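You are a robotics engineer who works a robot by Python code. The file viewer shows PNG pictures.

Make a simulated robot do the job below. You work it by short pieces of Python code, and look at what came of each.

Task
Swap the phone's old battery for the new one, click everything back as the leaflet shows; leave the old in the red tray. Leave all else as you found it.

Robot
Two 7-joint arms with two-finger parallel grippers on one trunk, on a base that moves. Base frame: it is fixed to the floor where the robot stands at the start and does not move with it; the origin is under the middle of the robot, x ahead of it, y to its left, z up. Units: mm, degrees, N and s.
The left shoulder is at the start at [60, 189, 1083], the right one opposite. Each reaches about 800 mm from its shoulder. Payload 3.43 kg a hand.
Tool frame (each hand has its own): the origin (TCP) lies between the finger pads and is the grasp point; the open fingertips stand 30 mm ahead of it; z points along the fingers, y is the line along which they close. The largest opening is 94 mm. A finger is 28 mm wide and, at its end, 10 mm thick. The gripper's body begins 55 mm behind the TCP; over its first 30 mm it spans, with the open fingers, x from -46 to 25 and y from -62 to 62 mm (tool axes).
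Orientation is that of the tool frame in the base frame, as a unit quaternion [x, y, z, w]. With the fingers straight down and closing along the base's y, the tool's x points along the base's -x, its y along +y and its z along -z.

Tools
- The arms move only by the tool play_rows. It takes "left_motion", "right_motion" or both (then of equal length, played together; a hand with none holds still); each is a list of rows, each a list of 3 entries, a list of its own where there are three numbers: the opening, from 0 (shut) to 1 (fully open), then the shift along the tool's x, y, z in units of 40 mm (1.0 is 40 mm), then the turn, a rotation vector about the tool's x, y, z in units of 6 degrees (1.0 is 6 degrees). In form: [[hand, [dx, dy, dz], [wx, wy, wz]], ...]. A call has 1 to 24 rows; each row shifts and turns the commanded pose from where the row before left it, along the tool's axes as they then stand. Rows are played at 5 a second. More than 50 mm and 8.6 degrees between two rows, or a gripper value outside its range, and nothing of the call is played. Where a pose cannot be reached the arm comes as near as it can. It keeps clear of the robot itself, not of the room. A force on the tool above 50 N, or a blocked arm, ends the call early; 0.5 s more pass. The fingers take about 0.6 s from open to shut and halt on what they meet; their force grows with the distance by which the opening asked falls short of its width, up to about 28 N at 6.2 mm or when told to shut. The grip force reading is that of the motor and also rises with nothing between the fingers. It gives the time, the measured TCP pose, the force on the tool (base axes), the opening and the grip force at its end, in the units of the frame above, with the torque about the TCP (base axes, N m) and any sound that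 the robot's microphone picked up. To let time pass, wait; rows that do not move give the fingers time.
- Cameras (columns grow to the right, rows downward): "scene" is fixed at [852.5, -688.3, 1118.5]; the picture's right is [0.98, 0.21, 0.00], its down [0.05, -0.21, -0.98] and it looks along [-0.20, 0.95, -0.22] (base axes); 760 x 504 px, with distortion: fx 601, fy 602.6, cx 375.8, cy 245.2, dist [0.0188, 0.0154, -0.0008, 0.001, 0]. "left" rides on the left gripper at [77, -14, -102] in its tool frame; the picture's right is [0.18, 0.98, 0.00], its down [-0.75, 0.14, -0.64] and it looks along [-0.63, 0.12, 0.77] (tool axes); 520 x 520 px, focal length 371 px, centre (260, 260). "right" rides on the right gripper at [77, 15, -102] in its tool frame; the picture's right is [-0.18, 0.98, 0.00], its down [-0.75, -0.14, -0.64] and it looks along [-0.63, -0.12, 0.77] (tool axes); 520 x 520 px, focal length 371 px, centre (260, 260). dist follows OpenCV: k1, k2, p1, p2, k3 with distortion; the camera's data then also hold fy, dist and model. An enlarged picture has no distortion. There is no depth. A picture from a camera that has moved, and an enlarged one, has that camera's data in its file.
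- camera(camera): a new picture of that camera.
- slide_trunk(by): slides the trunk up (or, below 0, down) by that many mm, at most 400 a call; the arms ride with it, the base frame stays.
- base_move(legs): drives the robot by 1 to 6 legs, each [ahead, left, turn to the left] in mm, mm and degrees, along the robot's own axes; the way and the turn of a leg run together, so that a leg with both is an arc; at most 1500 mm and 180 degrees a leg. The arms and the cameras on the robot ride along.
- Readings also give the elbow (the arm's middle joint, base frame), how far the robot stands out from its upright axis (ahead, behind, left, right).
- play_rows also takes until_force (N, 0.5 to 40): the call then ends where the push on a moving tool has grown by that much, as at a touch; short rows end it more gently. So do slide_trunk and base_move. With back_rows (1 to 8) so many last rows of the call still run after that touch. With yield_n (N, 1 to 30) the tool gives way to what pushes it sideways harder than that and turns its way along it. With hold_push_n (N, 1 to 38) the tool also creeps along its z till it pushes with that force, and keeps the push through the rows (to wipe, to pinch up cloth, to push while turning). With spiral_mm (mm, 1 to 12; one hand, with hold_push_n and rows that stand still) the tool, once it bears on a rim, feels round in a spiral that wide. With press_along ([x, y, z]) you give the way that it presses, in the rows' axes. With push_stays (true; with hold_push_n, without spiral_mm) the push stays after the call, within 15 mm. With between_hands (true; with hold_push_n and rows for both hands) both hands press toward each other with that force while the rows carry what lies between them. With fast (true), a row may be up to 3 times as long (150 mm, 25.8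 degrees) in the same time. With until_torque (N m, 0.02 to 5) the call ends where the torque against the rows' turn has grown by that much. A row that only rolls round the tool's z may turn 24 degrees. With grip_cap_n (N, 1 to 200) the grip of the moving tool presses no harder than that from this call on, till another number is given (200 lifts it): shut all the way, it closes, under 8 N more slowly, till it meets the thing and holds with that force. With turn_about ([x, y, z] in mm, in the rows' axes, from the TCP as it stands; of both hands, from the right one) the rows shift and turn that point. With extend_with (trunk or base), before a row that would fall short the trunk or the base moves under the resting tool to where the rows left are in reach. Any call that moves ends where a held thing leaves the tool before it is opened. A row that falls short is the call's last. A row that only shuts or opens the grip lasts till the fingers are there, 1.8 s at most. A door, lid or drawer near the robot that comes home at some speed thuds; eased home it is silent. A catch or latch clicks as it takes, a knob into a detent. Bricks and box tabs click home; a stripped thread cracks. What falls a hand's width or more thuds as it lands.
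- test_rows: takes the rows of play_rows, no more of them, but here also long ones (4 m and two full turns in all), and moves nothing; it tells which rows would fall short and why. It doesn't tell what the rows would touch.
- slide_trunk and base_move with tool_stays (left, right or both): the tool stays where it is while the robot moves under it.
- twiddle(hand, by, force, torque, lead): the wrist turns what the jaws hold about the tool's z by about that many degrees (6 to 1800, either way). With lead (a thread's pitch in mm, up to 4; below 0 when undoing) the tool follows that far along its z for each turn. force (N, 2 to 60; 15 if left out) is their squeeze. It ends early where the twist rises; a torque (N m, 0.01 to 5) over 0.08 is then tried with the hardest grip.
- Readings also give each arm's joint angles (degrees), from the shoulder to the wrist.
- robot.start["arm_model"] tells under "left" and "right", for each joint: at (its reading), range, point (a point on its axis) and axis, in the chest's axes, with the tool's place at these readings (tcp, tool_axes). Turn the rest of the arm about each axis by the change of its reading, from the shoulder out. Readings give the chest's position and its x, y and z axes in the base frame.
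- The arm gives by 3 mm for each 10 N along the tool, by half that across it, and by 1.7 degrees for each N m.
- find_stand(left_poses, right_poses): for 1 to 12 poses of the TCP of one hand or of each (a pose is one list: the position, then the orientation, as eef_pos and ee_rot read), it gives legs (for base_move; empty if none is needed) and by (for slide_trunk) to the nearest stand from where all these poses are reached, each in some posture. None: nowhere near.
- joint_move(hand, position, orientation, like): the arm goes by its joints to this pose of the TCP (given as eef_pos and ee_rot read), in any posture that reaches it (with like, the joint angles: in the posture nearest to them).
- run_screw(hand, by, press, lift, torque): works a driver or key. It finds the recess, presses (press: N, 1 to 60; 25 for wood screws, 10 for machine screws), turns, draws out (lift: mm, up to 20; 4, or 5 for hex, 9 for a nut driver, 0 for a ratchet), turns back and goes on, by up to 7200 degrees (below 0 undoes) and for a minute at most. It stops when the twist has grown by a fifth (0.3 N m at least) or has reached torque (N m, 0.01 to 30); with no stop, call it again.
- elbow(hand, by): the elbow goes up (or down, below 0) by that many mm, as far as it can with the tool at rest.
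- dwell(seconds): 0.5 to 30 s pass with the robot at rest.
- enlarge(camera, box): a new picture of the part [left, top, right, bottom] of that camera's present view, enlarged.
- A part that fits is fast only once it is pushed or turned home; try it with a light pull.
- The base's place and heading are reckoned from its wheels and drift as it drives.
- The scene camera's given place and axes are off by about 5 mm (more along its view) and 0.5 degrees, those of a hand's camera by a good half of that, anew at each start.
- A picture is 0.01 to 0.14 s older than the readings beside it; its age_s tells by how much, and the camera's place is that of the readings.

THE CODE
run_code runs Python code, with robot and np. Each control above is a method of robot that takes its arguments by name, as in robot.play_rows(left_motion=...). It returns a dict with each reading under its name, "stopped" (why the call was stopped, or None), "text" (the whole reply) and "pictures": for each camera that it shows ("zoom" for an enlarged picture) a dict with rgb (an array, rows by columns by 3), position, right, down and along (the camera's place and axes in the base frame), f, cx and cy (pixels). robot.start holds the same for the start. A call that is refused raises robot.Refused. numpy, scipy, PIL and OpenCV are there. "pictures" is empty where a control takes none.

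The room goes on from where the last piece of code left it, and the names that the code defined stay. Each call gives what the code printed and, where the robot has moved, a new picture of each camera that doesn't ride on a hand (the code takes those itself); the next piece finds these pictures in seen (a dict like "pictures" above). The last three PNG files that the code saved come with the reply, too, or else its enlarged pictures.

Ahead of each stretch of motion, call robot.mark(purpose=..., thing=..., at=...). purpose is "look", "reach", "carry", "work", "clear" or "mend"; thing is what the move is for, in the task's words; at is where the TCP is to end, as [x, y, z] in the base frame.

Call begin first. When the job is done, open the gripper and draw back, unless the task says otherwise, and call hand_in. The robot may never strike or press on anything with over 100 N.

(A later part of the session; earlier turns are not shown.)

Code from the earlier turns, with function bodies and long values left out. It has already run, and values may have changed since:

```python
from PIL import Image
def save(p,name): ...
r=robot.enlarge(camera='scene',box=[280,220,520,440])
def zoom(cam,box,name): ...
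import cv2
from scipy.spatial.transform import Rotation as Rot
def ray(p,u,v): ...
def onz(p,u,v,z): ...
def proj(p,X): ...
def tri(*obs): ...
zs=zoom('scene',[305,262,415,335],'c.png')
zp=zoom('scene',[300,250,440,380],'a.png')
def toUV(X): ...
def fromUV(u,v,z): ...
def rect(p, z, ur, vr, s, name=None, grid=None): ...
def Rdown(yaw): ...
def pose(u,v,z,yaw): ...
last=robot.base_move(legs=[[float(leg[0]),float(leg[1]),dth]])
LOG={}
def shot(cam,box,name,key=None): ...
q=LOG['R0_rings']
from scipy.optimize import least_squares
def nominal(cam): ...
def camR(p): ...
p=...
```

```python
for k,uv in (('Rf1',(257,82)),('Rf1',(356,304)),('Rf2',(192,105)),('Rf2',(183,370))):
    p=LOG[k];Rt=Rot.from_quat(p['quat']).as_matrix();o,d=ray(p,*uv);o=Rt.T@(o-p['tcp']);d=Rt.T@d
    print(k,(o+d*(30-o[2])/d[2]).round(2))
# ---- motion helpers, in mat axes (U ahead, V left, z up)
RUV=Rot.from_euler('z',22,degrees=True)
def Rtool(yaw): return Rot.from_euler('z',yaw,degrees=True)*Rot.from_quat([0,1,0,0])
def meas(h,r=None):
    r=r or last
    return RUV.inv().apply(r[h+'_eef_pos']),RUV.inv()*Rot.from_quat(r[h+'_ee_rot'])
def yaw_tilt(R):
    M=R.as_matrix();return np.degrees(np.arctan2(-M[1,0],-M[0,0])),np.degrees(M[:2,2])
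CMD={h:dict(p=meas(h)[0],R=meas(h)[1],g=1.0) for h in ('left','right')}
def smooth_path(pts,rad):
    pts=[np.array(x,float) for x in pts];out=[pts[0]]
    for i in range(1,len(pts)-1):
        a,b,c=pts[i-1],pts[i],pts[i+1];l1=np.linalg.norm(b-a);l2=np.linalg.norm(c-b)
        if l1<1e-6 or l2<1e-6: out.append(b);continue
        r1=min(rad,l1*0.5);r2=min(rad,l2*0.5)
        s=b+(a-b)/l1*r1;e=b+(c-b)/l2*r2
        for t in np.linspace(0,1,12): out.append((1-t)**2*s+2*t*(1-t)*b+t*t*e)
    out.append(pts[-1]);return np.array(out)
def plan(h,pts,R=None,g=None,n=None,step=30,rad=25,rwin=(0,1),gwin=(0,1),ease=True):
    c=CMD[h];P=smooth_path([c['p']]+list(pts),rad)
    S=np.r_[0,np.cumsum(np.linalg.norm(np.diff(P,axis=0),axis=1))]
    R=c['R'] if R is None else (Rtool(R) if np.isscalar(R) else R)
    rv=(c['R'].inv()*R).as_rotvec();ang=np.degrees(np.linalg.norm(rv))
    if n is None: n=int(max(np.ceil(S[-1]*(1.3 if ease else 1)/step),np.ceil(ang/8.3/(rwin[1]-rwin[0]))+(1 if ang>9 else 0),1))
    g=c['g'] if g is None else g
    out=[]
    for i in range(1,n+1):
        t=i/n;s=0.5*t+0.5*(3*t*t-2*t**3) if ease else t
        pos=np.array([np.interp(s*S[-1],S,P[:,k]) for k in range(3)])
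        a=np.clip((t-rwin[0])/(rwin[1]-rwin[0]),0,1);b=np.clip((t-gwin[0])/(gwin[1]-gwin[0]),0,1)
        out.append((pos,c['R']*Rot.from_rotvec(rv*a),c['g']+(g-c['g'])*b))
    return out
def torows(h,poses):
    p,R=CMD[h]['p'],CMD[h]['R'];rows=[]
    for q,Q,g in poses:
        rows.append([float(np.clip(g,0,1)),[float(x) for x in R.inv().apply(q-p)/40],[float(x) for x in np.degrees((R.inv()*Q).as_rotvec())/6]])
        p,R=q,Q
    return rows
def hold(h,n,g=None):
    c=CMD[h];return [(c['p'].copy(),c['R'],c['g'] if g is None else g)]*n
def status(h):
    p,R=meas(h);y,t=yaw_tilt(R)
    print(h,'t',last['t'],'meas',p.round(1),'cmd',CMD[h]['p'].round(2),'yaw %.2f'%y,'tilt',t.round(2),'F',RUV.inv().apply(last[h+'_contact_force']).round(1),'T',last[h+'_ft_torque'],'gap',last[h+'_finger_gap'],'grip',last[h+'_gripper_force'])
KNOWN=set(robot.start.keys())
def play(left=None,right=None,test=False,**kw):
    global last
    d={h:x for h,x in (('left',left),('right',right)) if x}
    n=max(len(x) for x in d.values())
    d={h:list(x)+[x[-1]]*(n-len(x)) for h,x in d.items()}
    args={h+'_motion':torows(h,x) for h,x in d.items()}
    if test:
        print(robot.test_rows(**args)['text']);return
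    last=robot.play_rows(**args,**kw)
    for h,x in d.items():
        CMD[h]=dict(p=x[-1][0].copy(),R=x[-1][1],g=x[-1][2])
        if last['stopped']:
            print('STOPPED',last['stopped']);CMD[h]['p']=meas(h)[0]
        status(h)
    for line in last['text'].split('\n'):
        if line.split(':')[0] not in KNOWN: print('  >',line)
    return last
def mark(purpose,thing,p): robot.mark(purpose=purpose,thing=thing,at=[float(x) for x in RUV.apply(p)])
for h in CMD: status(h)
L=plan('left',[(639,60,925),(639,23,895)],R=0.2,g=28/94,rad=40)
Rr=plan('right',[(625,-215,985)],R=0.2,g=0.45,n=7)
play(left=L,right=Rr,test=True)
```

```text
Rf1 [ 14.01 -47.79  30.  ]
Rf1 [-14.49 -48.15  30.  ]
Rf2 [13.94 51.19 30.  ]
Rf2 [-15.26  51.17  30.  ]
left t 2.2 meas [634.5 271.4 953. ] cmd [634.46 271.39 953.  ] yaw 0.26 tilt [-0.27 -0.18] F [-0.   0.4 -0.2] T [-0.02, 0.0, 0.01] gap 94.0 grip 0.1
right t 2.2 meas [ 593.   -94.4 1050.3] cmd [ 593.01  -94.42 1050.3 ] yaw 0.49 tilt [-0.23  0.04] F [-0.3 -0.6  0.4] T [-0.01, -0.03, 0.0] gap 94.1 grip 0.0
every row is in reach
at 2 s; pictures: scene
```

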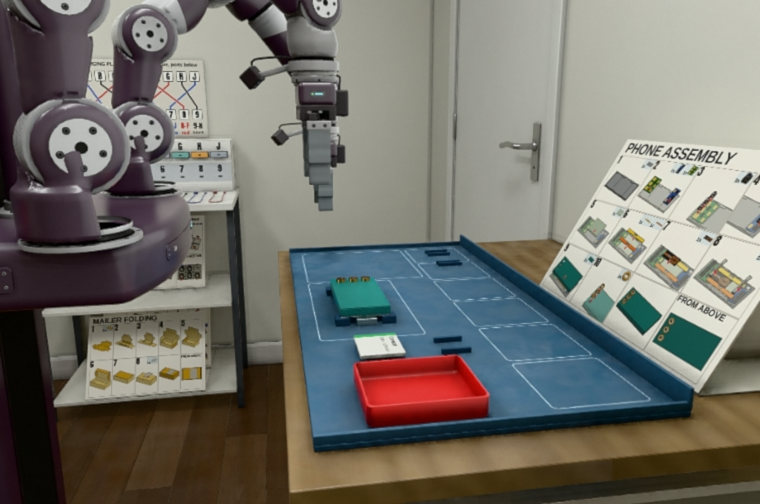

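```python
L=plan('left',[(641,55,925),(641,20,893)],R=0.2,g=28/94,rad=40)
Rr=plan('right',[(625,-215,990)],R=0.2,g=0.3,n=7)
mark('reach','lens ring',L[-1][0])
play(left=L,right=Rr)
shot('left',None,'a.png','L1')
shot('left',[160,60,380,280],'b.png','L1z')
shot('scene',[305,240,415,313],'c.png','S2');
```

```text
left t 5.7 meas [637.1  21.1 894.5] cmd [641.  20. 893.] yaw 0.26 tilt [-0.05  0.36] F [-0.4  0.8 -1. ] T [0.02, -0.03, 0.01] gap 27.7 grip 0.1
right t 5.7 meas [ 623.3 -217.   990.7] cmd [ 625. -215.  990.] yaw -0.10 tilt [ 0.22 -0.04] F [-0.4  0.7 -0.5] T [0.01, 0.01, 0.0] gap 28.3 grip 0.0
  > left joints allow a turn about the tool's z of: [190.0, -150.0]
  > right joints allow a turn about the tool's z of: [170.0, -170.0]
at 6 s; pictures: scene, a.png, b.png, c.png
```

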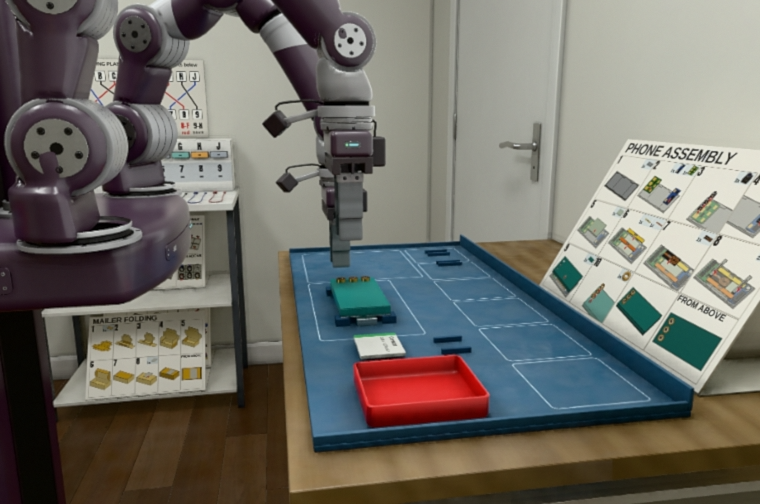

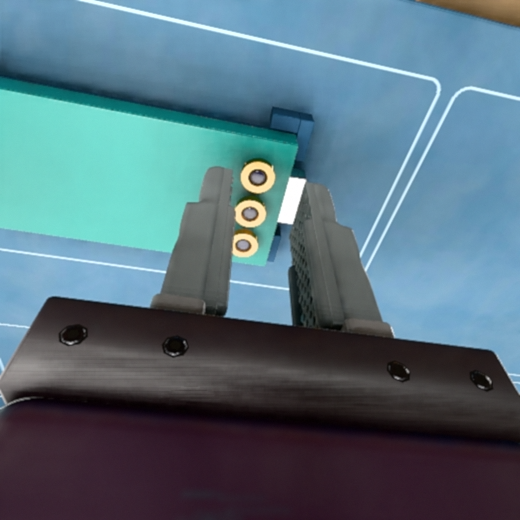

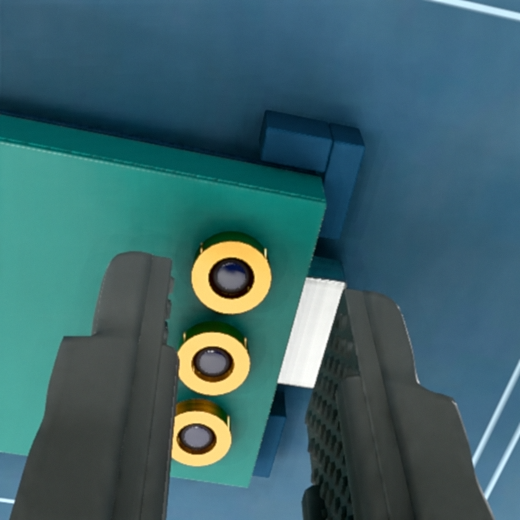

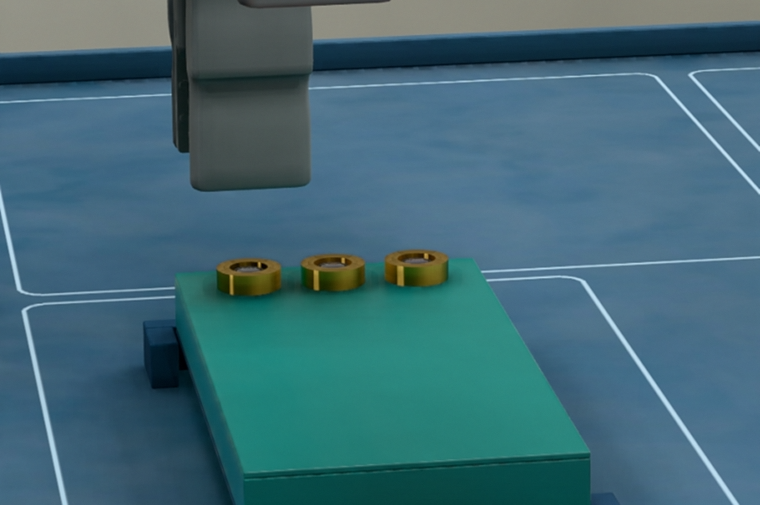

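```python
print(last['text'])
shot('left',[200,150,330,280],None,'Lf3');shot('right',[180,140,330,290],None,'Rf3')
Image.fromarray(np.hstack([cv2.resize(LOG[k]['rgb'],None,fx=1.5,fy=1.5,interpolation=cv2.INTER_CUBIC) for k in ('Lf3','Rf3')])).save('a.png')
shot('right',None,'b.png','R1')
for k in ('L0','L1','R0','R1'):
    p=LOG[k];Rt=Rot.from_quat(p['quat']).as_matrix()
    print(k,(Rt.T@(p['position']-p['tcp'])).round(1),(Rt.T@camR(p)).T.round(4).tolist())
```

```text
t: 5.7
left_eef_pos: [582.8, 258.2, 894.5]
left_ee_rot: [-0.193, 0.981, 0.003, -0.001]
left_contact_force: [-0.7, 0.6, -1.0]
left_ft_torque: [0.02, -0.03, 0.01]
left_finger_gap: 27.7
left_gripper_force: 0.1
left_joint angles: [-21.9, 15.8, 33.4, 99.5, -0.8, 31.4, 22.4]
left_elbow: [411.7, 254.4, 1315.9]
right_eef_pos: [659.2, 32.3, 990.7]
right_ee_rot: [-0.19, 0.982, 0.0, 0.002]
right_contact_force: [-0.6, 0.5, -0.5]
right_ft_torque: [0.01, 0.01, 0.0]
right_finger_gap: 28.3
right_gripper_force: 0.0
right_joint angles: [-1.8, 4.1, 19.1, 114.4, 0.0, 42.2, 2.3]
right_elbow: [465.9, -52.5, 1372.3]
left joints allow a turn about the tool's z of: [190.0, -150.0]
right joints allow a turn about the tool's z of: [170.0, -170.0]
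trunk travel left (down, up): [-655.0, 335.0]
robot x, y, heading: [245.4, 62.0, 22.1]
stands out: [444.0, 251.0, 274.0, 257.0]
chest position: [244.6, 57.1, 1081.5]
chest axes: [[0.9249, 0.3802, -0.0011], [-0.3802, 0.9249, 0.0003], [0.0012, 0.0002, 1.0]]
L0 [  78.6  -13.3 -101.9] [[0.1857, 0.9826, -0.0013], [-0.7529, 0.1415, -0.6428], [-0.6314, 0.1203, 0.7661]]
L1 [  77.1  -16.4 -103.1] [[0.1824, 0.9832, -0.0013], [-0.7541, 0.1391, -0.6418], [-0.6309, 0.1181, 0.7668]]
R0 [  77.3   15.6 -101.2] [[-0.1868, 0.9824, 0.0014], [-0.7522, -0.1422, -0.6434], [-0.6318, -0.1212, 0.7656]]
R1 [  76.6   15.5 -102.5] [[-0.1839, 0.9829, -0.0021], [-0.7541, -0.1425, -0.6412], [-0.6305, -0.1163, 0.7674]]
at 6 s; pictures: a.png, b.png
```

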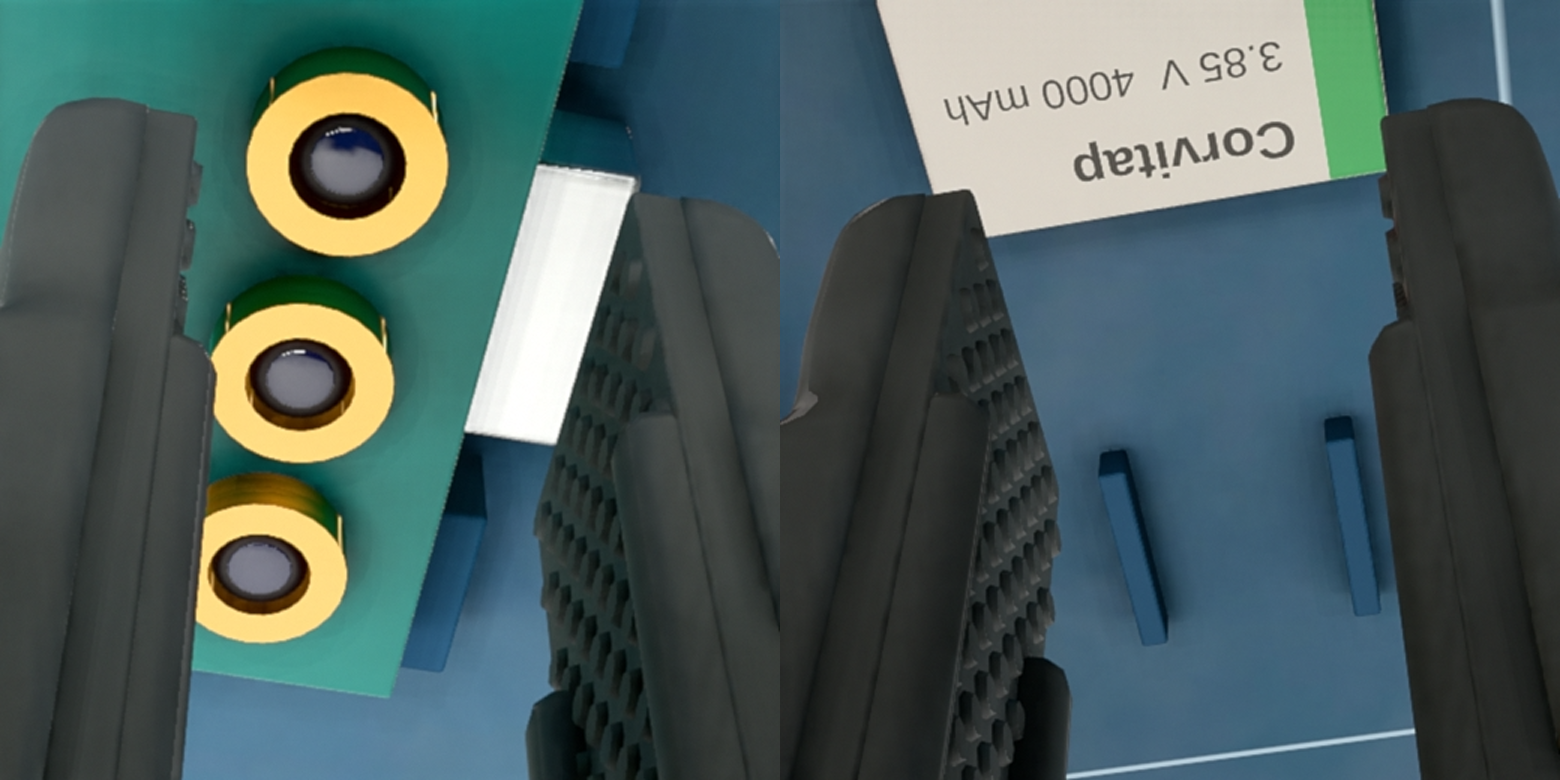

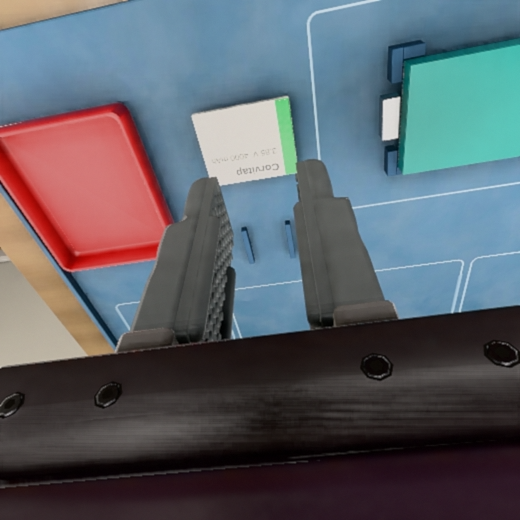

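```python
def nrm(p,u,v): return np.array([(u-p['cx'])/p['f'],(v-p['cy'])/p['f']])
def orth(M):
    u,s,vt=np.linalg.svd(M);return u@vt
RC0={'left':orth(np.array([[0.1833,0.983,-0.0],[-0.754,0.1405,-0.6418],[-0.6308,0.1178,0.767]]).T),
     'right':orth(np.array([[-0.1833,0.983,0.0],[-0.754,-0.1405,-0.6418],[-0.6308,-0.1178,0.767]]).T)}
TC0={'left':np.array([77,-14.4,-102.]),'right':np.array([77,14.6,-102.])}
fo={'left':[('Lf1',353,97,1,-1,94),('Lf1',354,338,-1,-1,94),('Lf2',169,99,1,1,94),('Lf2',76,305,-1,1,94),('Lf3',197/1.5,117/1.5,1,-1,27.9),('Lf3',636/1.5,191/1.5,1,1,27.9),('Lf3',535/1.5,511/1.5,-1,1,27.9)],
    'right':[('Rf1',257,82,1,-1,94),('Rf1',356,304,-1,-1,94),('Rf2',192,105,1,1,94),('Rf2',183,370,-1,1,94),('Rf3',(970-780)/1.5,188/1.5,1,-1,28.2),('Rf3',(1059-780)/1.5,503/1.5,-1,-1,28.2),('Rf3',(1381-780)/1.5,116/1.5,1,1,28.2)]}
def fres(x):
    r=[]
    for i,h in enumerate(('left','right')):
        t=x[6*i:6*i+3];R=Rot.from_rotvec(x[6*i+3:6*i+6]).as_matrix()@RC0[h]
        for k,u,v,sx,sy,g in fo[h]:
            X=R.T@(np.array([sx*x[12],sy*(g/2+x[13]),30])-t)
            r+=list((X[:2]/X[2]-nrm(LOG[k],u,v))*150/0.15)
        r+=list(x[6*i+3:6*i+6]/np.radians(0.3))+list((t-TC0[h])/5)
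    return np.array(r)
s=least_squares(fres,np.r_[TC0['left'],0,0,0,TC0['right'],0,0,0,13.6,0.5]);x=s.x
TC={'left':x[:3],'right':x[6:9]};RC={h:Rot.from_rotvec(x[6*i+3:6*i+6]).as_matrix()@RC0[h] for i,h in enumerate(('left','right'))}
print(TC,np.degrees(x[3:6]),np.degrees(x[9:12]),x[12:],np.abs(s.fun).max())
def tray(p,u,v):
    h=p['cam'];d=RC[h]@np.r_[nrm(p,u,v),1];return TC[h],d/np.linalg.norm(d)
def tonz(p,u,v,z):
    o,d=tray(p,u,v);return o+d*(z-o[2])/d[2]
p=LOG['Lf3']
for z in (50,52,54,56):
    print(z,[tonz(p,u/1.5,v/1.5,z).round(2) for u,v in ((347.5,164.5),(302,383.5),(259,573))])
```

```text
{'left': array([  81.91574692,  -16.84735759, -105.56269502]), 'right': array([ 74.20261813,  13.32155361, -97.17691889])} [-0.07723803 -0.22108112 -0.06623028] [0.1030364  0.33722901 0.04866543] [13.91688669  0.87708149] 3.382710085845023
50 [array([ 1.85, -2.69, 50.  ]), array([-18.49,  -2.78,  50.  ]), array([-38.78,  -3.18,  50.  ])]
52 [array([ 0.82, -2.51, 52.  ]), array([-19.78,  -2.6 ,  52.  ]), array([-40.33,  -3.01,  52.  ])]
54 [array([-0.21, -2.32, 54.  ]), array([-21.07,  -2.42,  54.  ]), array([-41.89,  -2.83,  54.  ])]
56 [array([-1.24, -2.14, 56.  ]), array([-22.36,  -2.23,  56.  ]), array([-43.44,  -2.66,  56.  ])]
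at 6 s; pictures: none, as the robot has not moved
```

```python
c=CMD['left']['p']
L=plan('left',[c+[0.5,-2.3,-14],c+[0.5,-2.3,-28.5]],R=-0.3,g=24/94,n=4)
mark('reach','lens ring',L[-1][0])
play(left=L)
shot('left',[200,150,330,280],'a.png','L2z')
shot('left',None,'b.png','L2')
shot('scene',[305,240,415,313],'c.png','S3');
```

```text
left t 7.1 meas [639.7  17.5 866.6] cmd [641.5  17.7 864.5] yaw -0.21 tilt [0.04 0.22] F [0.2 1.3 0. ] T [0.01, -0.01, 0.01] gap 23.9 grip 0.1
  > left joints allow a turn about the tool's z of: [190.0, -150.0]
at 7 s; pictures: scene, a.png, b.png, c.png
```

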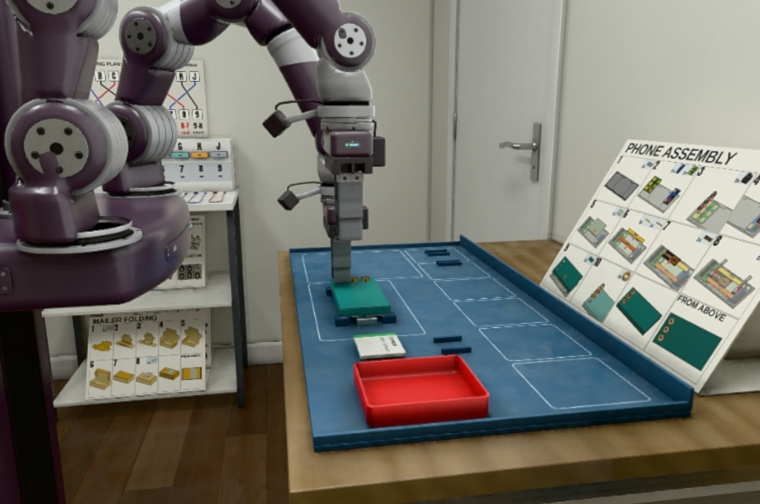

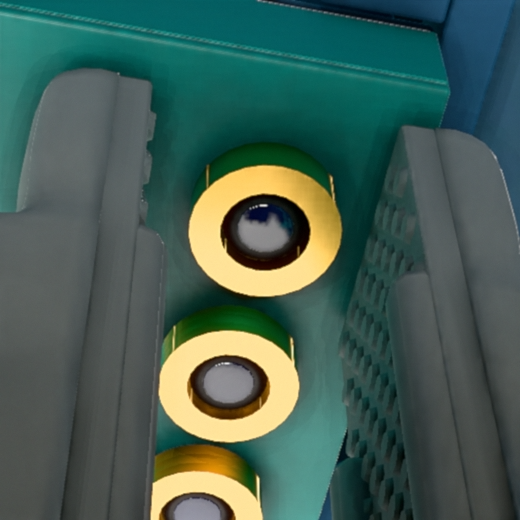

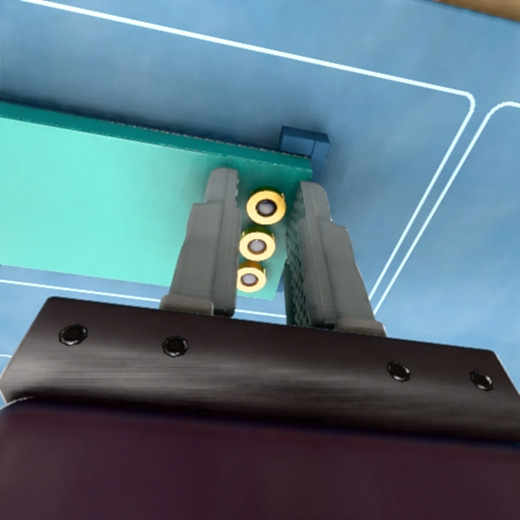

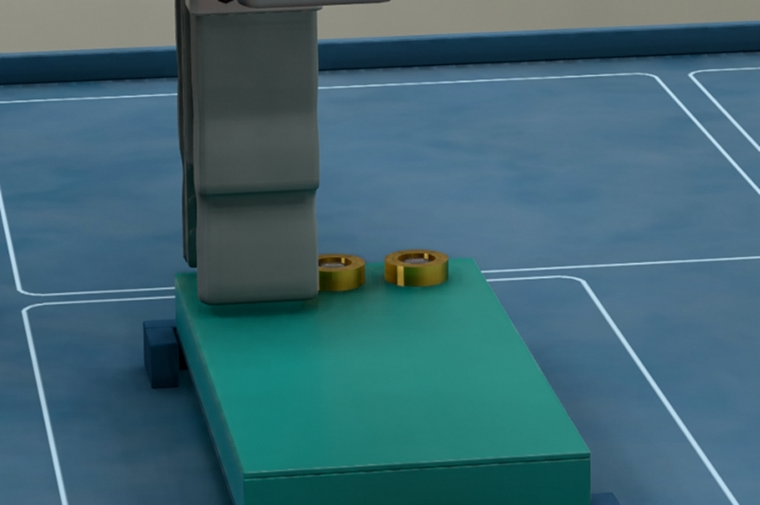

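```python
from scipy.ndimage import map_coordinates,gaussian_filter
def tproj(p,X):
    h=p['cam'];Y=(np.atleast_2d(X)-TC[h])@RC[h]
    return np.c_[p['cx']+p['f']*Y[:,0]/Y[:,2],p['cy']+p['f']*Y[:,1]/Y[:,2]]
def sample(p,xy):
    if '_sm' not in p: p['_sm']=np.stack([gaussian_filter(p['rgb'][...,k].astype(float),0.7) for k in range(3)],-1)
    return np.stack([map_coordinates(p['_sm'][...,k],[xy[...,1]-0.5,xy[...,0]-0.5],order=1,mode='nearest') for k in range(3)],-1)
def findedge(p,xy,nn,w,thr=6):
    t=np.arange(-w,w+0.01,0.25);S=sample(p,xy[:,None,:]+t[None,:,None]*nn[:,None,:])
    G=np.linalg.norm(S[:,4:]-S[:,:-4],axis=2);tt=t[2:-2];i=G.argmax(1);gm=G.max(1)
    W=np.clip(G-0.6*gm[:,None],0,None)*(np.abs(tt[None]-tt[i][:,None])<2);off=(W*tt).sum(1)/(W.sum(1)+1e-9)
    H,Wd=p['rgb'].shape[:2]
    ok=(gm>thr)&(i>0)&(i<len(tt)-1)&(xy[:,0]>3)&(xy[:,0]<Wd-3)&(xy[:,1]>3)&(xy[:,1]<H-3)
    return xy+off[:,None]*nn,ok
def circ(c,r,a0=0,a1=360,n=48):
    a=np.radians(np.linspace(a0,a1,n));return np.array(c)+r*np.c_[np.cos(a),np.sin(a),0*a]
def seg(a,b,n=30,m=0.06): 
    t=np.linspace(m,1-m,n)[:,None];return np.array(a,float)*(1-t)+np.array(b,float)*t
def normals(xy):
    T=np.gradient(xy,axis=0);T/=np.linalg.norm(T,axis=1)[:,None];return np.c_[-T[:,1],T[:,0]]
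def efit(model,x0,ws=(8,4,2.5),prior=None,show=None,scale=1.5):
    # model(x) -> list of (picture, curve in that picture's tool frame)
    x=np.array(x0,float)
    for w in ws:
        obs=[]
        for p,C in model(x):
            xy=tproj(p,C);nn=normals(xy);e,ok=findedge(p,xy,nn,w);obs.append((e,nn,ok))
        def res(x):
            r=[((tproj(p,C)-e)*nn).sum(1)[ok] for (p,C),(e,nn,ok) in zip(model(x),obs)]
            return np.concatenate(r+([prior(x)] if prior else []))
        s=least_squares(res,x,loss='cauchy',f_scale=max(0.4,w/6),x_scale='jac');x=s.x
    print('fit n',len(s.fun),'med %.2f'%np.median(np.abs(s.fun)),'inl %.2f'%np.mean(np.abs(s.fun)<1))
    if show:
        ims={}
        for p,C in model(x):
            im=ims.setdefault(id(p),cv2.resize(p['rgb'],None,fx=scale,fy=scale,interpolation=cv2.INTER_CUBIC))
            for q in tproj(p,C): cv2.circle(im,(int(q[0]*scale),int(q[1]*scale)),1,(255,0,255),-1)
        Image.fromarray(np.hstack(list(ims.values()))).save(show)
    return x
def ringfit(p,x0,r=8,show=None):
    return efit(lambda x:[(p,circ(x,r))],x0,show=show)
def m(x):
    out=[]
    for p,c in ((LOG['Lf3'],x[:3]),(LOG['L2z'],x[3:6])):
        a=x[8] if p is LOG['Lf3'] else x[9]
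        for i in range(3): out.append((p,circ(c+i*x[6]*np.array([-np.cos(a),-np.sin(a),0]),x[7])))
    return out
print(tonz(LOG['L2z'],265.5,231,26))
x=efit(m,[-0.4,-2.3,54.4,*tonz(LOG['L2z'],265.5,231,26),21,8,0.012,0],prior=lambda x:np.array([(x[6]-21)*100]),show='a.png');print(x.round(3))
print(x[2]-x[5])
```

```text
[ 1.2162046   1.08580379 26.        ]
fit n 243 med 0.15 inl 0.97
[-1.0530e+00 -2.1920e+00  5.5174e+01  2.4900e-01  1.2680e+00  2.7155e+01
  2.1000e+01  8.0330e+00  1.1000e-02  3.0000e-03]
28.018251697191953
at 7 s; pictures: a.png
```

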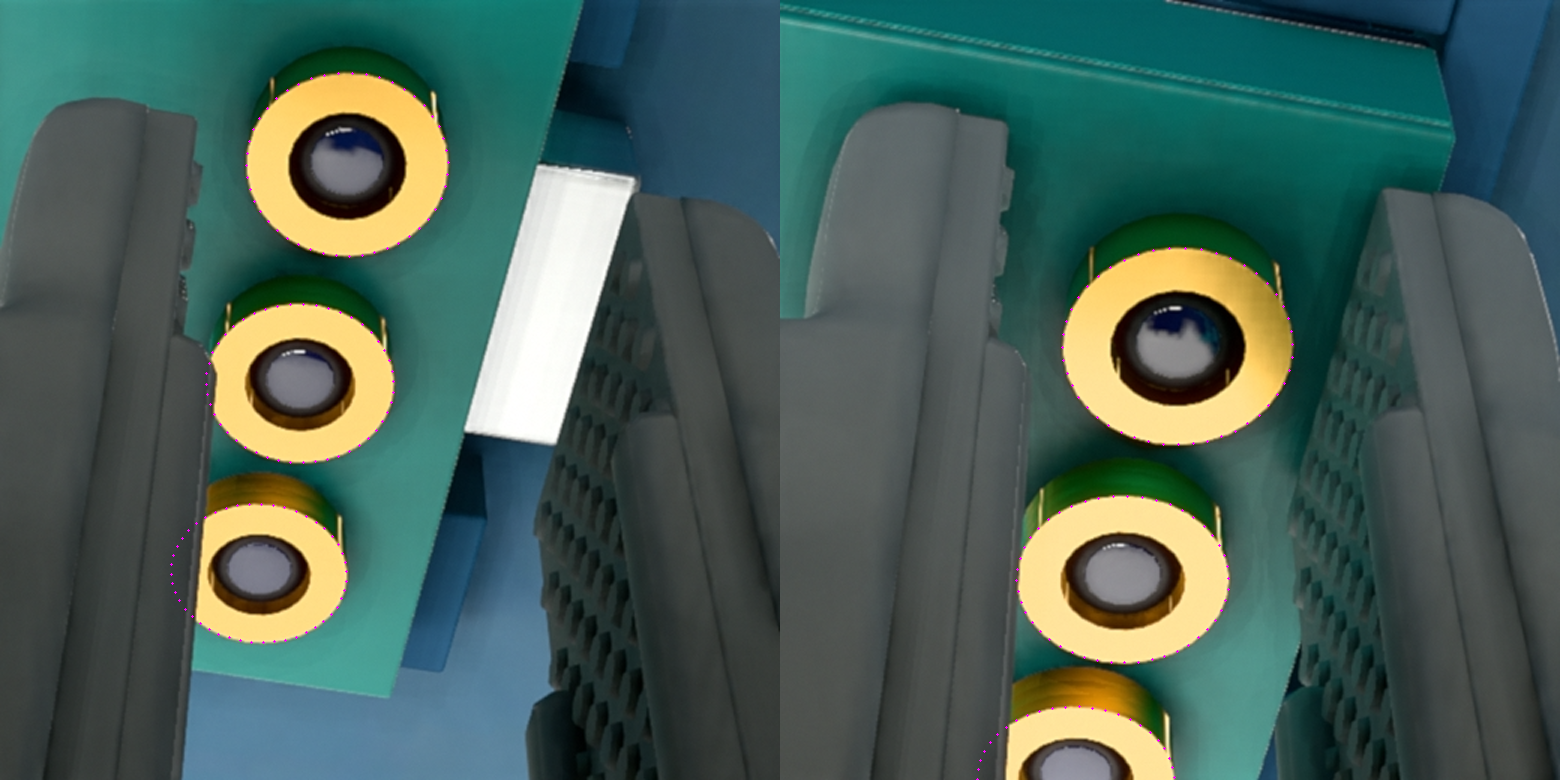

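```python
p=LOG['L2z'];c0=x[3:6].copy()
hh=efit(lambda x:[(p,circ(c0+[-21*i,0,x[0]],8.03,-50,50)) for i in range(3)],[5.5]);print('ring height',hh)
ri=efit(lambda x:[(p,circ(c0+[-21*i,0,0],x[0])) for i in range(2)],[4.6],ws=(4,2));print('ring inner r',ri)
for uv in ((449,92),(200,47)): print(tonz(p,*uv,c0[2]+hh[0]))
```

```text
fit n 141 med 0.30 inl 0.99
ring height [4.86069901]
fit n 96 med 0.21 inl 1.00
ring inner r [4.68204763]
[17.10135329 16.96556026 32.0161484 ]
[17.26309423 -8.6504755  32.0161484 ]
at 7 s; pictures: none, as the robot has not moved
```

```python
c=CMD['left']['p']
L=plan('left',[c+[-0.2,1.1,-1.5]],g=20/94,n=1)
L+=[(L[-1][0],L[-1][1],0.0)]
mark('reach','lens ring',L[-1][0])
play(left=L)
def ringshot(key,name=None,x0=(0,0,25.6)):
    p=shot('left',[200,150,330,280],name,key);xx=ringfit(p,x0);print(key,'ring in hand',xx.round(2));return xx
PICK={}
PICK['ring0']=dict(cmd=CMD['left']['p'].copy(),inhand=ringshot('ring0_grip','a.png'));shot('left',None,None,'ring0_gripF')
c=CMD['left']['p']
mark('work','lens ring',c+[0,0,4])
play(left=plan('left',[c+[0,0,4]],n=3,ease=False),until_force=22)
ringshot('ring0_pull','b.png')
shot('scene',[305,240,415,313],'c.png');
```

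```text
left t 7.8 meas [639.6  18.8 866.1] cmd [641.3  18.8 863. ] yaw -0.32 tilt [0.07 0.34] F [1.1 2.2 3.4] T [0.06, -0.02, 0.01] gap 14.8 grip 28.0
  > left joints allow a turn about the tool's z of: [190.0, -150.0]
fit n 31 med 0.13 inl 0.94
ring0_grip ring in hand [ 0.66 -0.3  25.82]
left t 8.9 meas [640.1  18.9 868.8] cmd [641.3  18.8 867. ] yaw -0.32 tilt [-0.07  0.25] F [-0.5 -0.5 -0.3] T [0.04, 0.0, -0.01] gap 14.8 grip 27.8
  > left joints allow a turn about the tool's z of: [190.0, -150.0]
  > heard: pop
fit n 32 med 0.20 inl 0.88
ring0_pull ring in hand [ 0.64 -0.28 25.87]
at 9 s; pictures: scene, a.png, b.png, c.png
```

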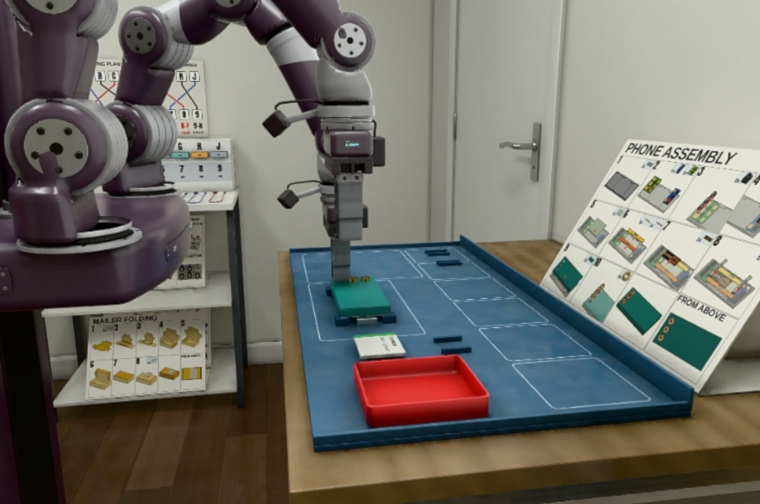

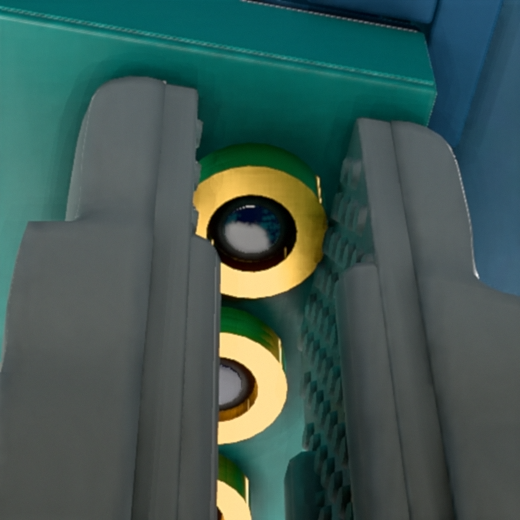

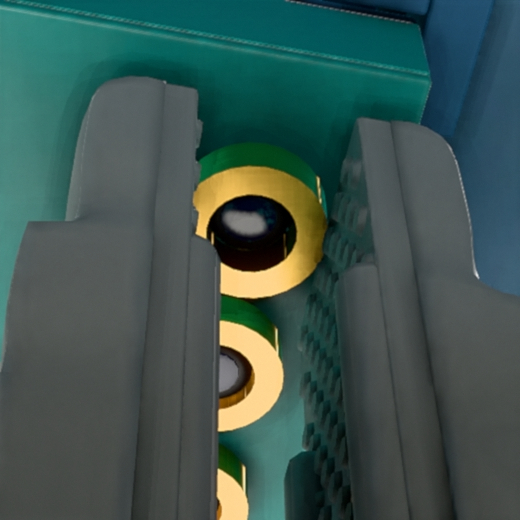

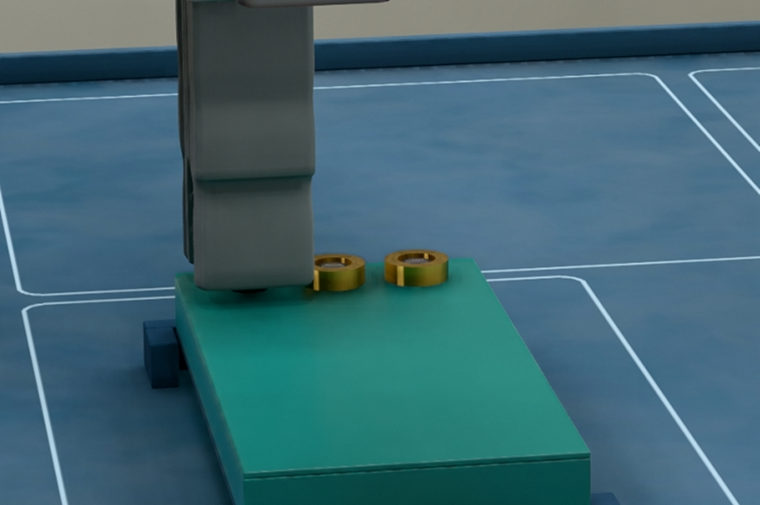

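```python
# world frame W: phone's axes; ring0 top centre at (640,19,841)
def Wpose(x): # x = [tcp(3), yaw, tiltU, tiltV] -> rotation matrix of the tool in W
    return (Rot.from_rotvec(np.radians([x[4],x[5],0]))*Rtool(x[3])).as_matrix()
def w2t(x,X): return (np.atleast_2d(X)-x[:3])@Wpose(x)
def t2w(x,X): return np.atleast_2d(X)@Wpose(x).T+x[:3]
def wray(x,p,u,v):
    o,d=tray(p,u,v);R=Wpose(x);return R@o+x[:3],R@d
def wonz(x,p,u,v,z):
    o,d=wray(x,p,u,v);return o+d*(z-o[2])/d[2]
# the scene camera is handled as a third 'hand' whose tool frame is W
ps=LOG['S2'];TC['scene']=RUV.inv().apply(ps['position']);RC['scene']=RUV.inv().as_matrix()@camR(ps)
zs['cam']='scene';zp['cam']='scene'
pts={ # name: observations
'r0':[('Lf3',347.5/1.5,164.5/1.5),('R0_rings',282,296),('zs',248.5,115.5)],
'r1':[('Lf3',302/1.5,383.5/1.5),('R0_rings',271,442),('zs',333,111.5)],
'r2':[('Lf3',259/1.5,573/1.5),('zs',416.5,106.5)],
'cfl':[('L1z',326.5,203),('R0_rings',399,139),('zs',176,122.5)],
'cfr':[('L1z',248,487),('zs',473,107)],
'cnl':[('R0_phone',40,199),('zs',244,322.5),('R1',410,60)],
'cnr':[('R0_phone',74,377),('zs',590,302),('R1',400.5,174)],
'm_fl':[('L1',442,79),('zs',21,153),('R0',513,11)],
'm_nl':[('R0',162,77),('zp',186,353),('R1',307,14)],
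'm_nr':[('R0',206,224),('zp',597,325)],
'm2':[('L1',461,87),('zs',19,144)],
'b_fl':[('R0_batt',343,112),('zp',315,333),('R1',289,97.5)],
'b_fr':[('R0_batt',423,334),('zp',478,322),('R1',297,173.5)],
'b_nl':[('R0_batt',58,163),('zp',342,414),('R1',192,114.5)],
}
LOG['zs']=zs;LOG['zp']=zp
grp={'Lf3':0,'L1z':0,'L1':0,'R0':1,'R0_rings':1,'R0_phone':1,'R0_batt':1,'R1':2}
def x_from_reading(p):
    R=RUV.inv().as_matrix()@camR(p)@RC0[p['cam']].T;y,t=yaw_tilt(Rot.from_matrix(R))
    pos=RUV.inv().apply(p['position'])-R@TC0[p['cam']]
    return np.r_[(pos+RUV.inv().apply(p['tcp']))/2,y,t[1],-t[0]]
X0=[x_from_reading(LOG[k]) for k in ('L1','R0','R1')];print(np.round(X0,2))
names=list(pts);Ts0=TC['scene'].copy();Rs0=RC['scene'].copy()
def bres(x):
    TC['scene']=Ts0+x[18:21];RC['scene']=Rot.from_rotvec(np.radians(x[21:24])).as_matrix()@Rs0
    r=[]
    for i,n in enumerate(names):
        X=x[24+3*i:27+3*i]
        for k,u,v in pts[n]:
            p=LOG[k];Y=X if p['cam']=='scene' else w2t(x[6*grp[k]:6*grp[k]+6],X)
            r+=list((tproj(p,Y)[0]-[u,v])/1.0)
    for g in range(3): r+=list((x[6*g:6*g+6]-X0[g])/[.8,.8,.8,.25,.25,.25])
    r+=list(x[18:21]/8)+list(x[21:24]/0.6)
    P={n:x[24+3*i:27+3*i] for i,n in enumerate(names)}
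    r+=[(np.linalg.norm(P['r0']-P['r2'])-42)/0.1]
    for G in (['r0','r1','r2'],['cfl','cfr','cnl','cnr'],['m_fl','m_nl','m_nr','m2'],['b_fl','b_fr','b_nl']):
        zz=np.array([P[n][2] for n in G]);r+=list((zz-zz.mean())/0.1)
    return np.array(r)
xi=[]
for n in names:
    k,u,v=pts[n][0];xi+=list(wonz(X0[grp[k]],LOG[k],u,v,{'r':841,'c':836,'m':811,'b':821}[n[0]]))
s=least_squares(bres,np.r_[np.ravel(X0),np.zeros(6),xi],loss='soft_l1');bres(s.x);BA=s.x
print(np.round(s.x[:24].reshape(4,6),2),np.abs(s.fun).max())
for i,n in enumerate(names): print(n,s.x[24+3*i:27+3*i].round(2))
```

```text
[[ 6.37060e+02  2.01200e+01  8.95070e+02  2.10000e-01  4.30000e-01
   5.00000e-02]
 [ 5.92920e+02 -9.41500e+01  1.04998e+03  2.80000e-01 -5.00000e-02
   1.20000e-01]
 [ 6.23500e+02 -2.16470e+02  9.90930e+02 -1.30000e-01  9.00000e-02
  -2.10000e-01]]
[[ 6.36740e+02  1.99800e+01  8.94520e+02  2.40000e-01  4.20000e-01
   2.70000e-01]
 [ 5.93170e+02 -9.43000e+01  1.04995e+03  2.60000e-01 -9.00000e-02
  -8.00000e-02]
 [ 6.23600e+02 -2.16130e+02  9.91470e+02 -1.60000e-01  2.60000e-01
  -2.10000e-01]
 [-4.89000e+00 -3.69000e+00  4.87000e+00 -4.20000e-01  6.50000e-01
  -1.30000e-01]] 4.673731409701276
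r0 [637.61  18.25 838.71]
r1 [658.7   18.2  838.68]
r2 [679.6   17.88 838.71]
cfl [621.09  34.24 833.19]
cfr [696.55  33.62 833.18]
cnl [ 620.01 -120.15  833.15]
cnr [ 695.3  -122.06  833.18]
m_fl [586.04  99.24 808.53]
m_nl [ 584.54 -178.8   808.52]
m_nr [ 734.24 -181.86  808.53]
m2 [586.31 109.07 808.5 ]
b_fl [ 628.46 -198.06  819.91]
b_fr [ 686.16 -198.75  819.89]
b_nl [ 627.92 -267.16  819.87]
at 9 s; pictures: none, as the robot has not moved
```

```python
PARK={}
c=CMD['left']['p']
L=plan('left',[(c[0],c[1],882),(628,80,882),(628,80,841.5)],rad=14,step=22)
L.append((np.array([628,80,839.0]),L[-1][1],0.0))
mark('carry','lens ring',L[-1][0])
play(left=L)
ringshot('ring0_park','a.png')
shot('scene',[305,240,415,313],'c.png');
```

```text
left t 10.8 meas [626.8  82.4 839.4] cmd [628.  80. 839.] yaw -0.32 tilt [-0.07  0.25] F [-2.   1.5  3.6] T [-0.02, 0.07, -0.01] gap 14.8 grip 28.4
  > left joints allow a turn about the tool's z of: [180.0, -160.0]
fit n 32 med 0.18 inl 0.91
ring0_park ring in hand [ 0.62 -0.26 25.88]
at 11 s; pictures: scene, a.png, c.png
```

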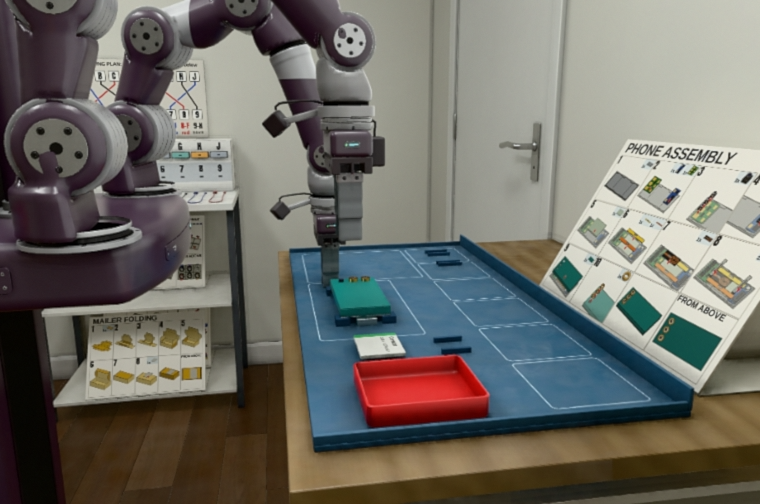

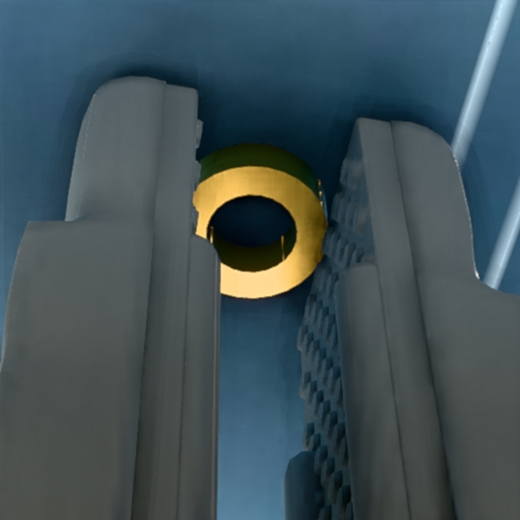

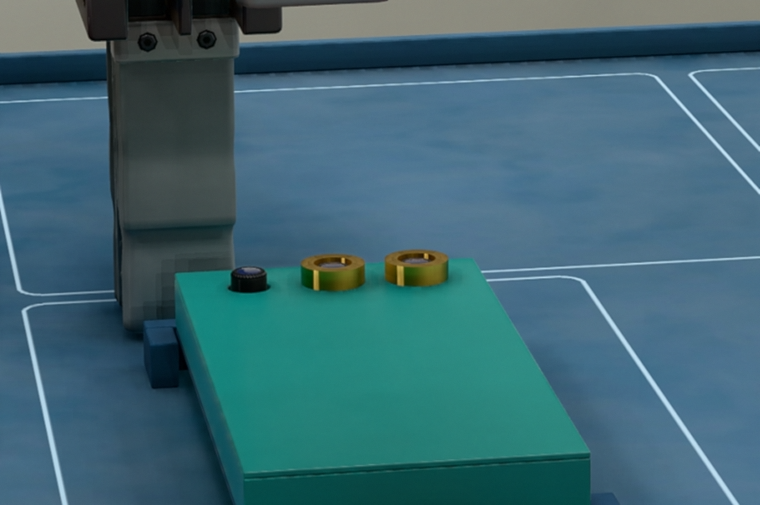

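```python
PARK['ring0']=CMD['left']['p'].copy()
def release_and_go(h,gopen,pts,thing0,thing1,**kw):
    mark('clear',thing0,CMD[h]['p'])
    play(**{h:hold(h,1,gopen)})
    Lp=plan(h,pts,**kw);mark('reach',thing1,Lp[-1][0]);play(**{h:Lp})
c=CMD['left']['p']
release_and_go('left',25/94,[(c[0],c[1],884),(662.0,18.5,884),(662.0,18.5,864.6)],'lens ring','lens ring',rad=14,step=22)
xx=ringshot('ring1_pre','a.png',x0=(0,0,27));
shot('left',None,'b.png');
```

```text
left t 11.5 meas [627.7  80.2 838.8] cmd [628.  80. 839.] yaw -0.21 tilt [-0.16  0.38] F [ 0.4 -0.5  0.1] T [0.0, 0.04, 0.03] gap 24.8 grip 0.0
  > left_mean force: [-0.63, -0.4, 1.1]
  > right_mean force: [-0.04, -0.05, -0.08]
  > left joints allow a turn about the tool's z of: [180.0, -160.0]
left t 13.7 meas [661.1  18.8 864.7] cmd [662.   18.5 864.6] yaw -0.32 tilt [0.16 0.2 ] F [1.1 0.6 2.4] T [-0.03, 0.0, 0.0] gap 24.7 grip 0.0
  > left joints allow a turn about the tool's z of: [190.0, -150.0]
fit n 48 med 0.10 inl 0.98
ring1_pre ring in hand [ 1.82 -0.68 24.61]
at 14 s; pictures: scene, a.png, b.png
```

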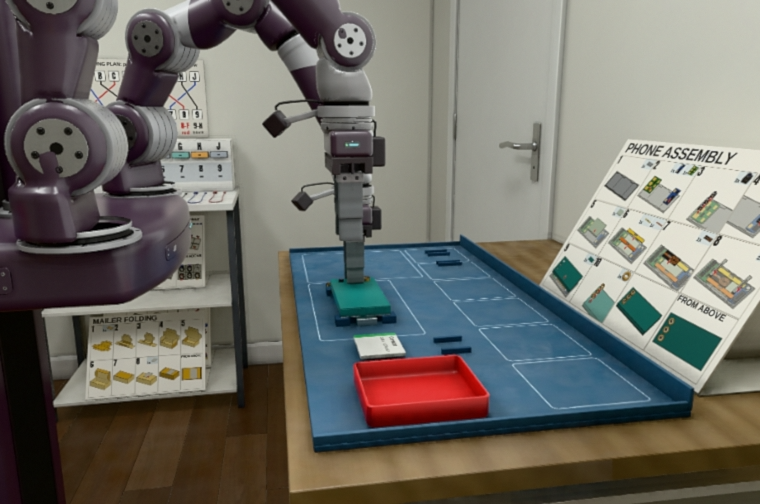

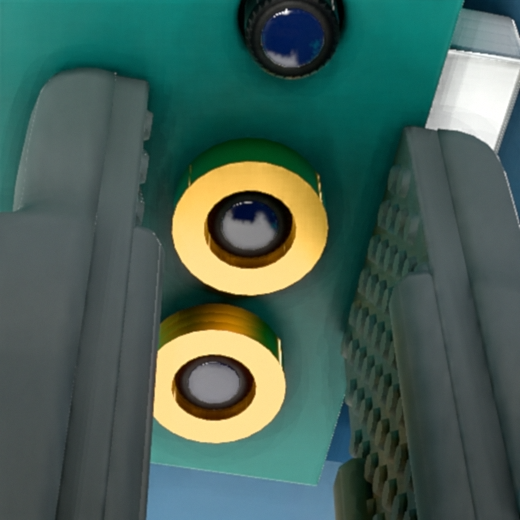

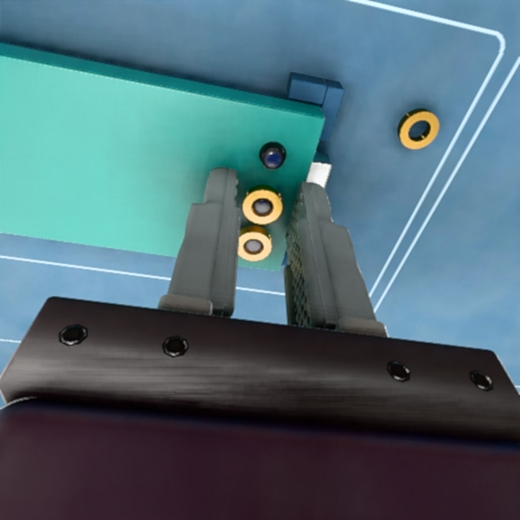

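```python
def take_ring(key,corr,park):
    c=CMD['left']['p']
    L=plan('left',[c+corr],g=20/94,n=1);L+=[(L[-1][0],L[-1][1],0.0)]
    mark('reach','lens ring',L[-1][0]);play(left=L)
    PICK[key]=dict(cmd=CMD['left']['p'].copy(),inhand=ringshot(key+'_grip'));shot('left',None,None,key+'_gripF')
    if not 13.5<last['left_finger_gap']<16.5: print('bad grip');return False
    c=CMD['left']['p'];mark('work','lens ring',c+[0,0,6])
    r=play(left=plan('left',[c+[0,0,6]],n=2,ease=False),until_force=22)
    if r['stopped'] or 'pop' not in r['text']: print('not free');return False
    c=CMD['left']['p']
    L=plan('left',[(c[0],c[1],882),(park[0],park[1],882),(park[0],park[1],park[2]+2.5)],rad=14,step=22)
    L.append((np.array(park,float),L[-1][1],0.0))
    mark('carry','lens ring',L[-1][0]);play(left=L)
    ringshot(key+'_park','a.png');PARK[key]=CMD['left']['p'].copy();return True
take_ring('ring1',[-0.7,-0.4,0.7],(661,80,840.0))
```

```text
left t 14.1 meas [661.   18.3 864.9] cmd [661.3  18.1 865.3] yaw -0.32 tilt [0.16 0.2 ] F [ 2.6 -1.1  0.1] T [0.01, -0.11, -0.02] gap 14.8 grip 27.8
  > left joints allow a turn about the tool's z of: [190.0, -150.0]
fit n 32 med 0.25 inl 0.88
ring1_grip ring in hand [ 1.55 -0.1  25.14]
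left t 15.0 meas [659.6  19.1 870.8] cmd [661.3  18.1 871.3] yaw -0.32 tilt [0.16 0.2 ] F [ 0.7  0.1 -0.2] T [0.0, -0.01, 0.02] gap 14.8 grip 27.3
  > left joints allow a turn about the tool's z of: [190.0, -150.0]
  > heard: pop
left t 16.9 meas [661.1  80.3 840.5] cmd [661.  80. 840.] yaw -0.32 tilt [0.04 0.22] F [-0.2 -0.3 -0.8] T [0.01, -0.03, 0.0] gap 14.8 grip 28.3
  > left joints allow a turn about the tool's z of: [180.0, -160.0]
fit n 34 med 0.16 inl 0.91
ring1_park ring in hand [ 1.61 -0.13 25.01]
at 17 s; pictures: scene, a.png
```

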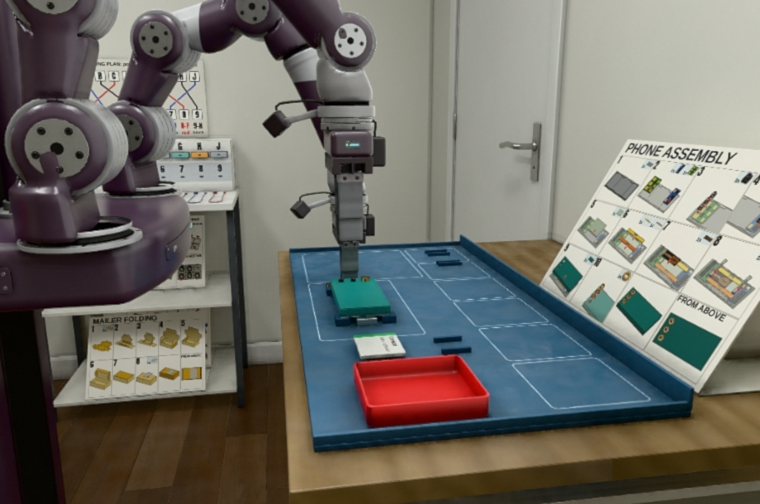

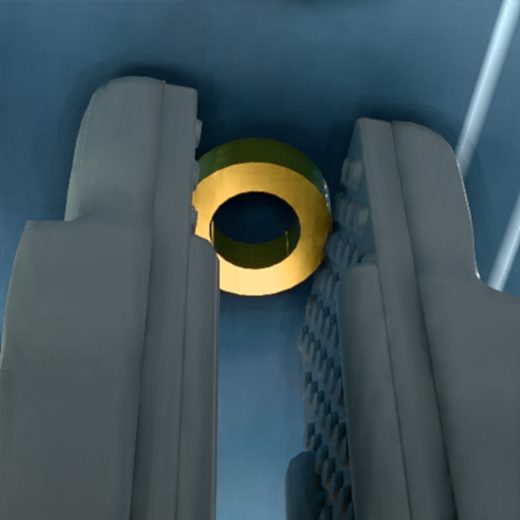

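```python
c=CMD['left']['p']
play(left=plan('left',[c+[0,0,-1.0]],n=1));PARK['ring1']=CMD['left']['p'].copy()
c=CMD['left']['p']
release_and_go('left',25/94,[(c[0],c[1],884),(681.6,18.0,884),(681.6,18.0,865.6)],'lens ring','lens ring',rad=14,step=22)
xx=ringshot('ring2_pre','a.png',x0=(0,0,26));
shot('left',None,'b.png','L3');
```

```text
left t 17.4 meas [659.7  79.9 839.9] cmd [661.  80. 839.] yaw -0.32 tilt [0.16 0.2 ] F [-0.4  0.1 -0.6] T [-0.01, 0.02, -0.01] gap 14.8 grip 27.8
  > left joints allow a turn about the tool's z of: [180.0, -160.0]
left t 18.0 meas [659.7  79.9 840.1] cmd [661.  80. 839.] yaw -0.32 tilt [0.04 0.22] F [ 0.2  0.2 -0.2] T [0.0, -0.03, 0.01] gap 24.8 grip 0.0
  > left_mean force: [-0.06, -0.11, -0.15]
  > right_mean force: [-0.02, 0.17, 0.13]
  > left joints allow a turn about the tool's z of: [180.0, -160.0]
left t 20.1 meas [678.3  19.3 867. ] cmd [681.6  18.  865.6] yaw -0.32 tilt [0.04 0.22] F [-0.4  0.5  0.2] T [0.0, 0.01, 0.01] gap 24.8 grip 0.2
  > left joints allow a turn about the tool's z of: [190.0, -150.0]
fit n 45 med 0.09 inl 1.00
ring2_pre ring in hand [-1.31 -1.25 27.62]
at 20 s; pictures: scene, a.png, b.png
```

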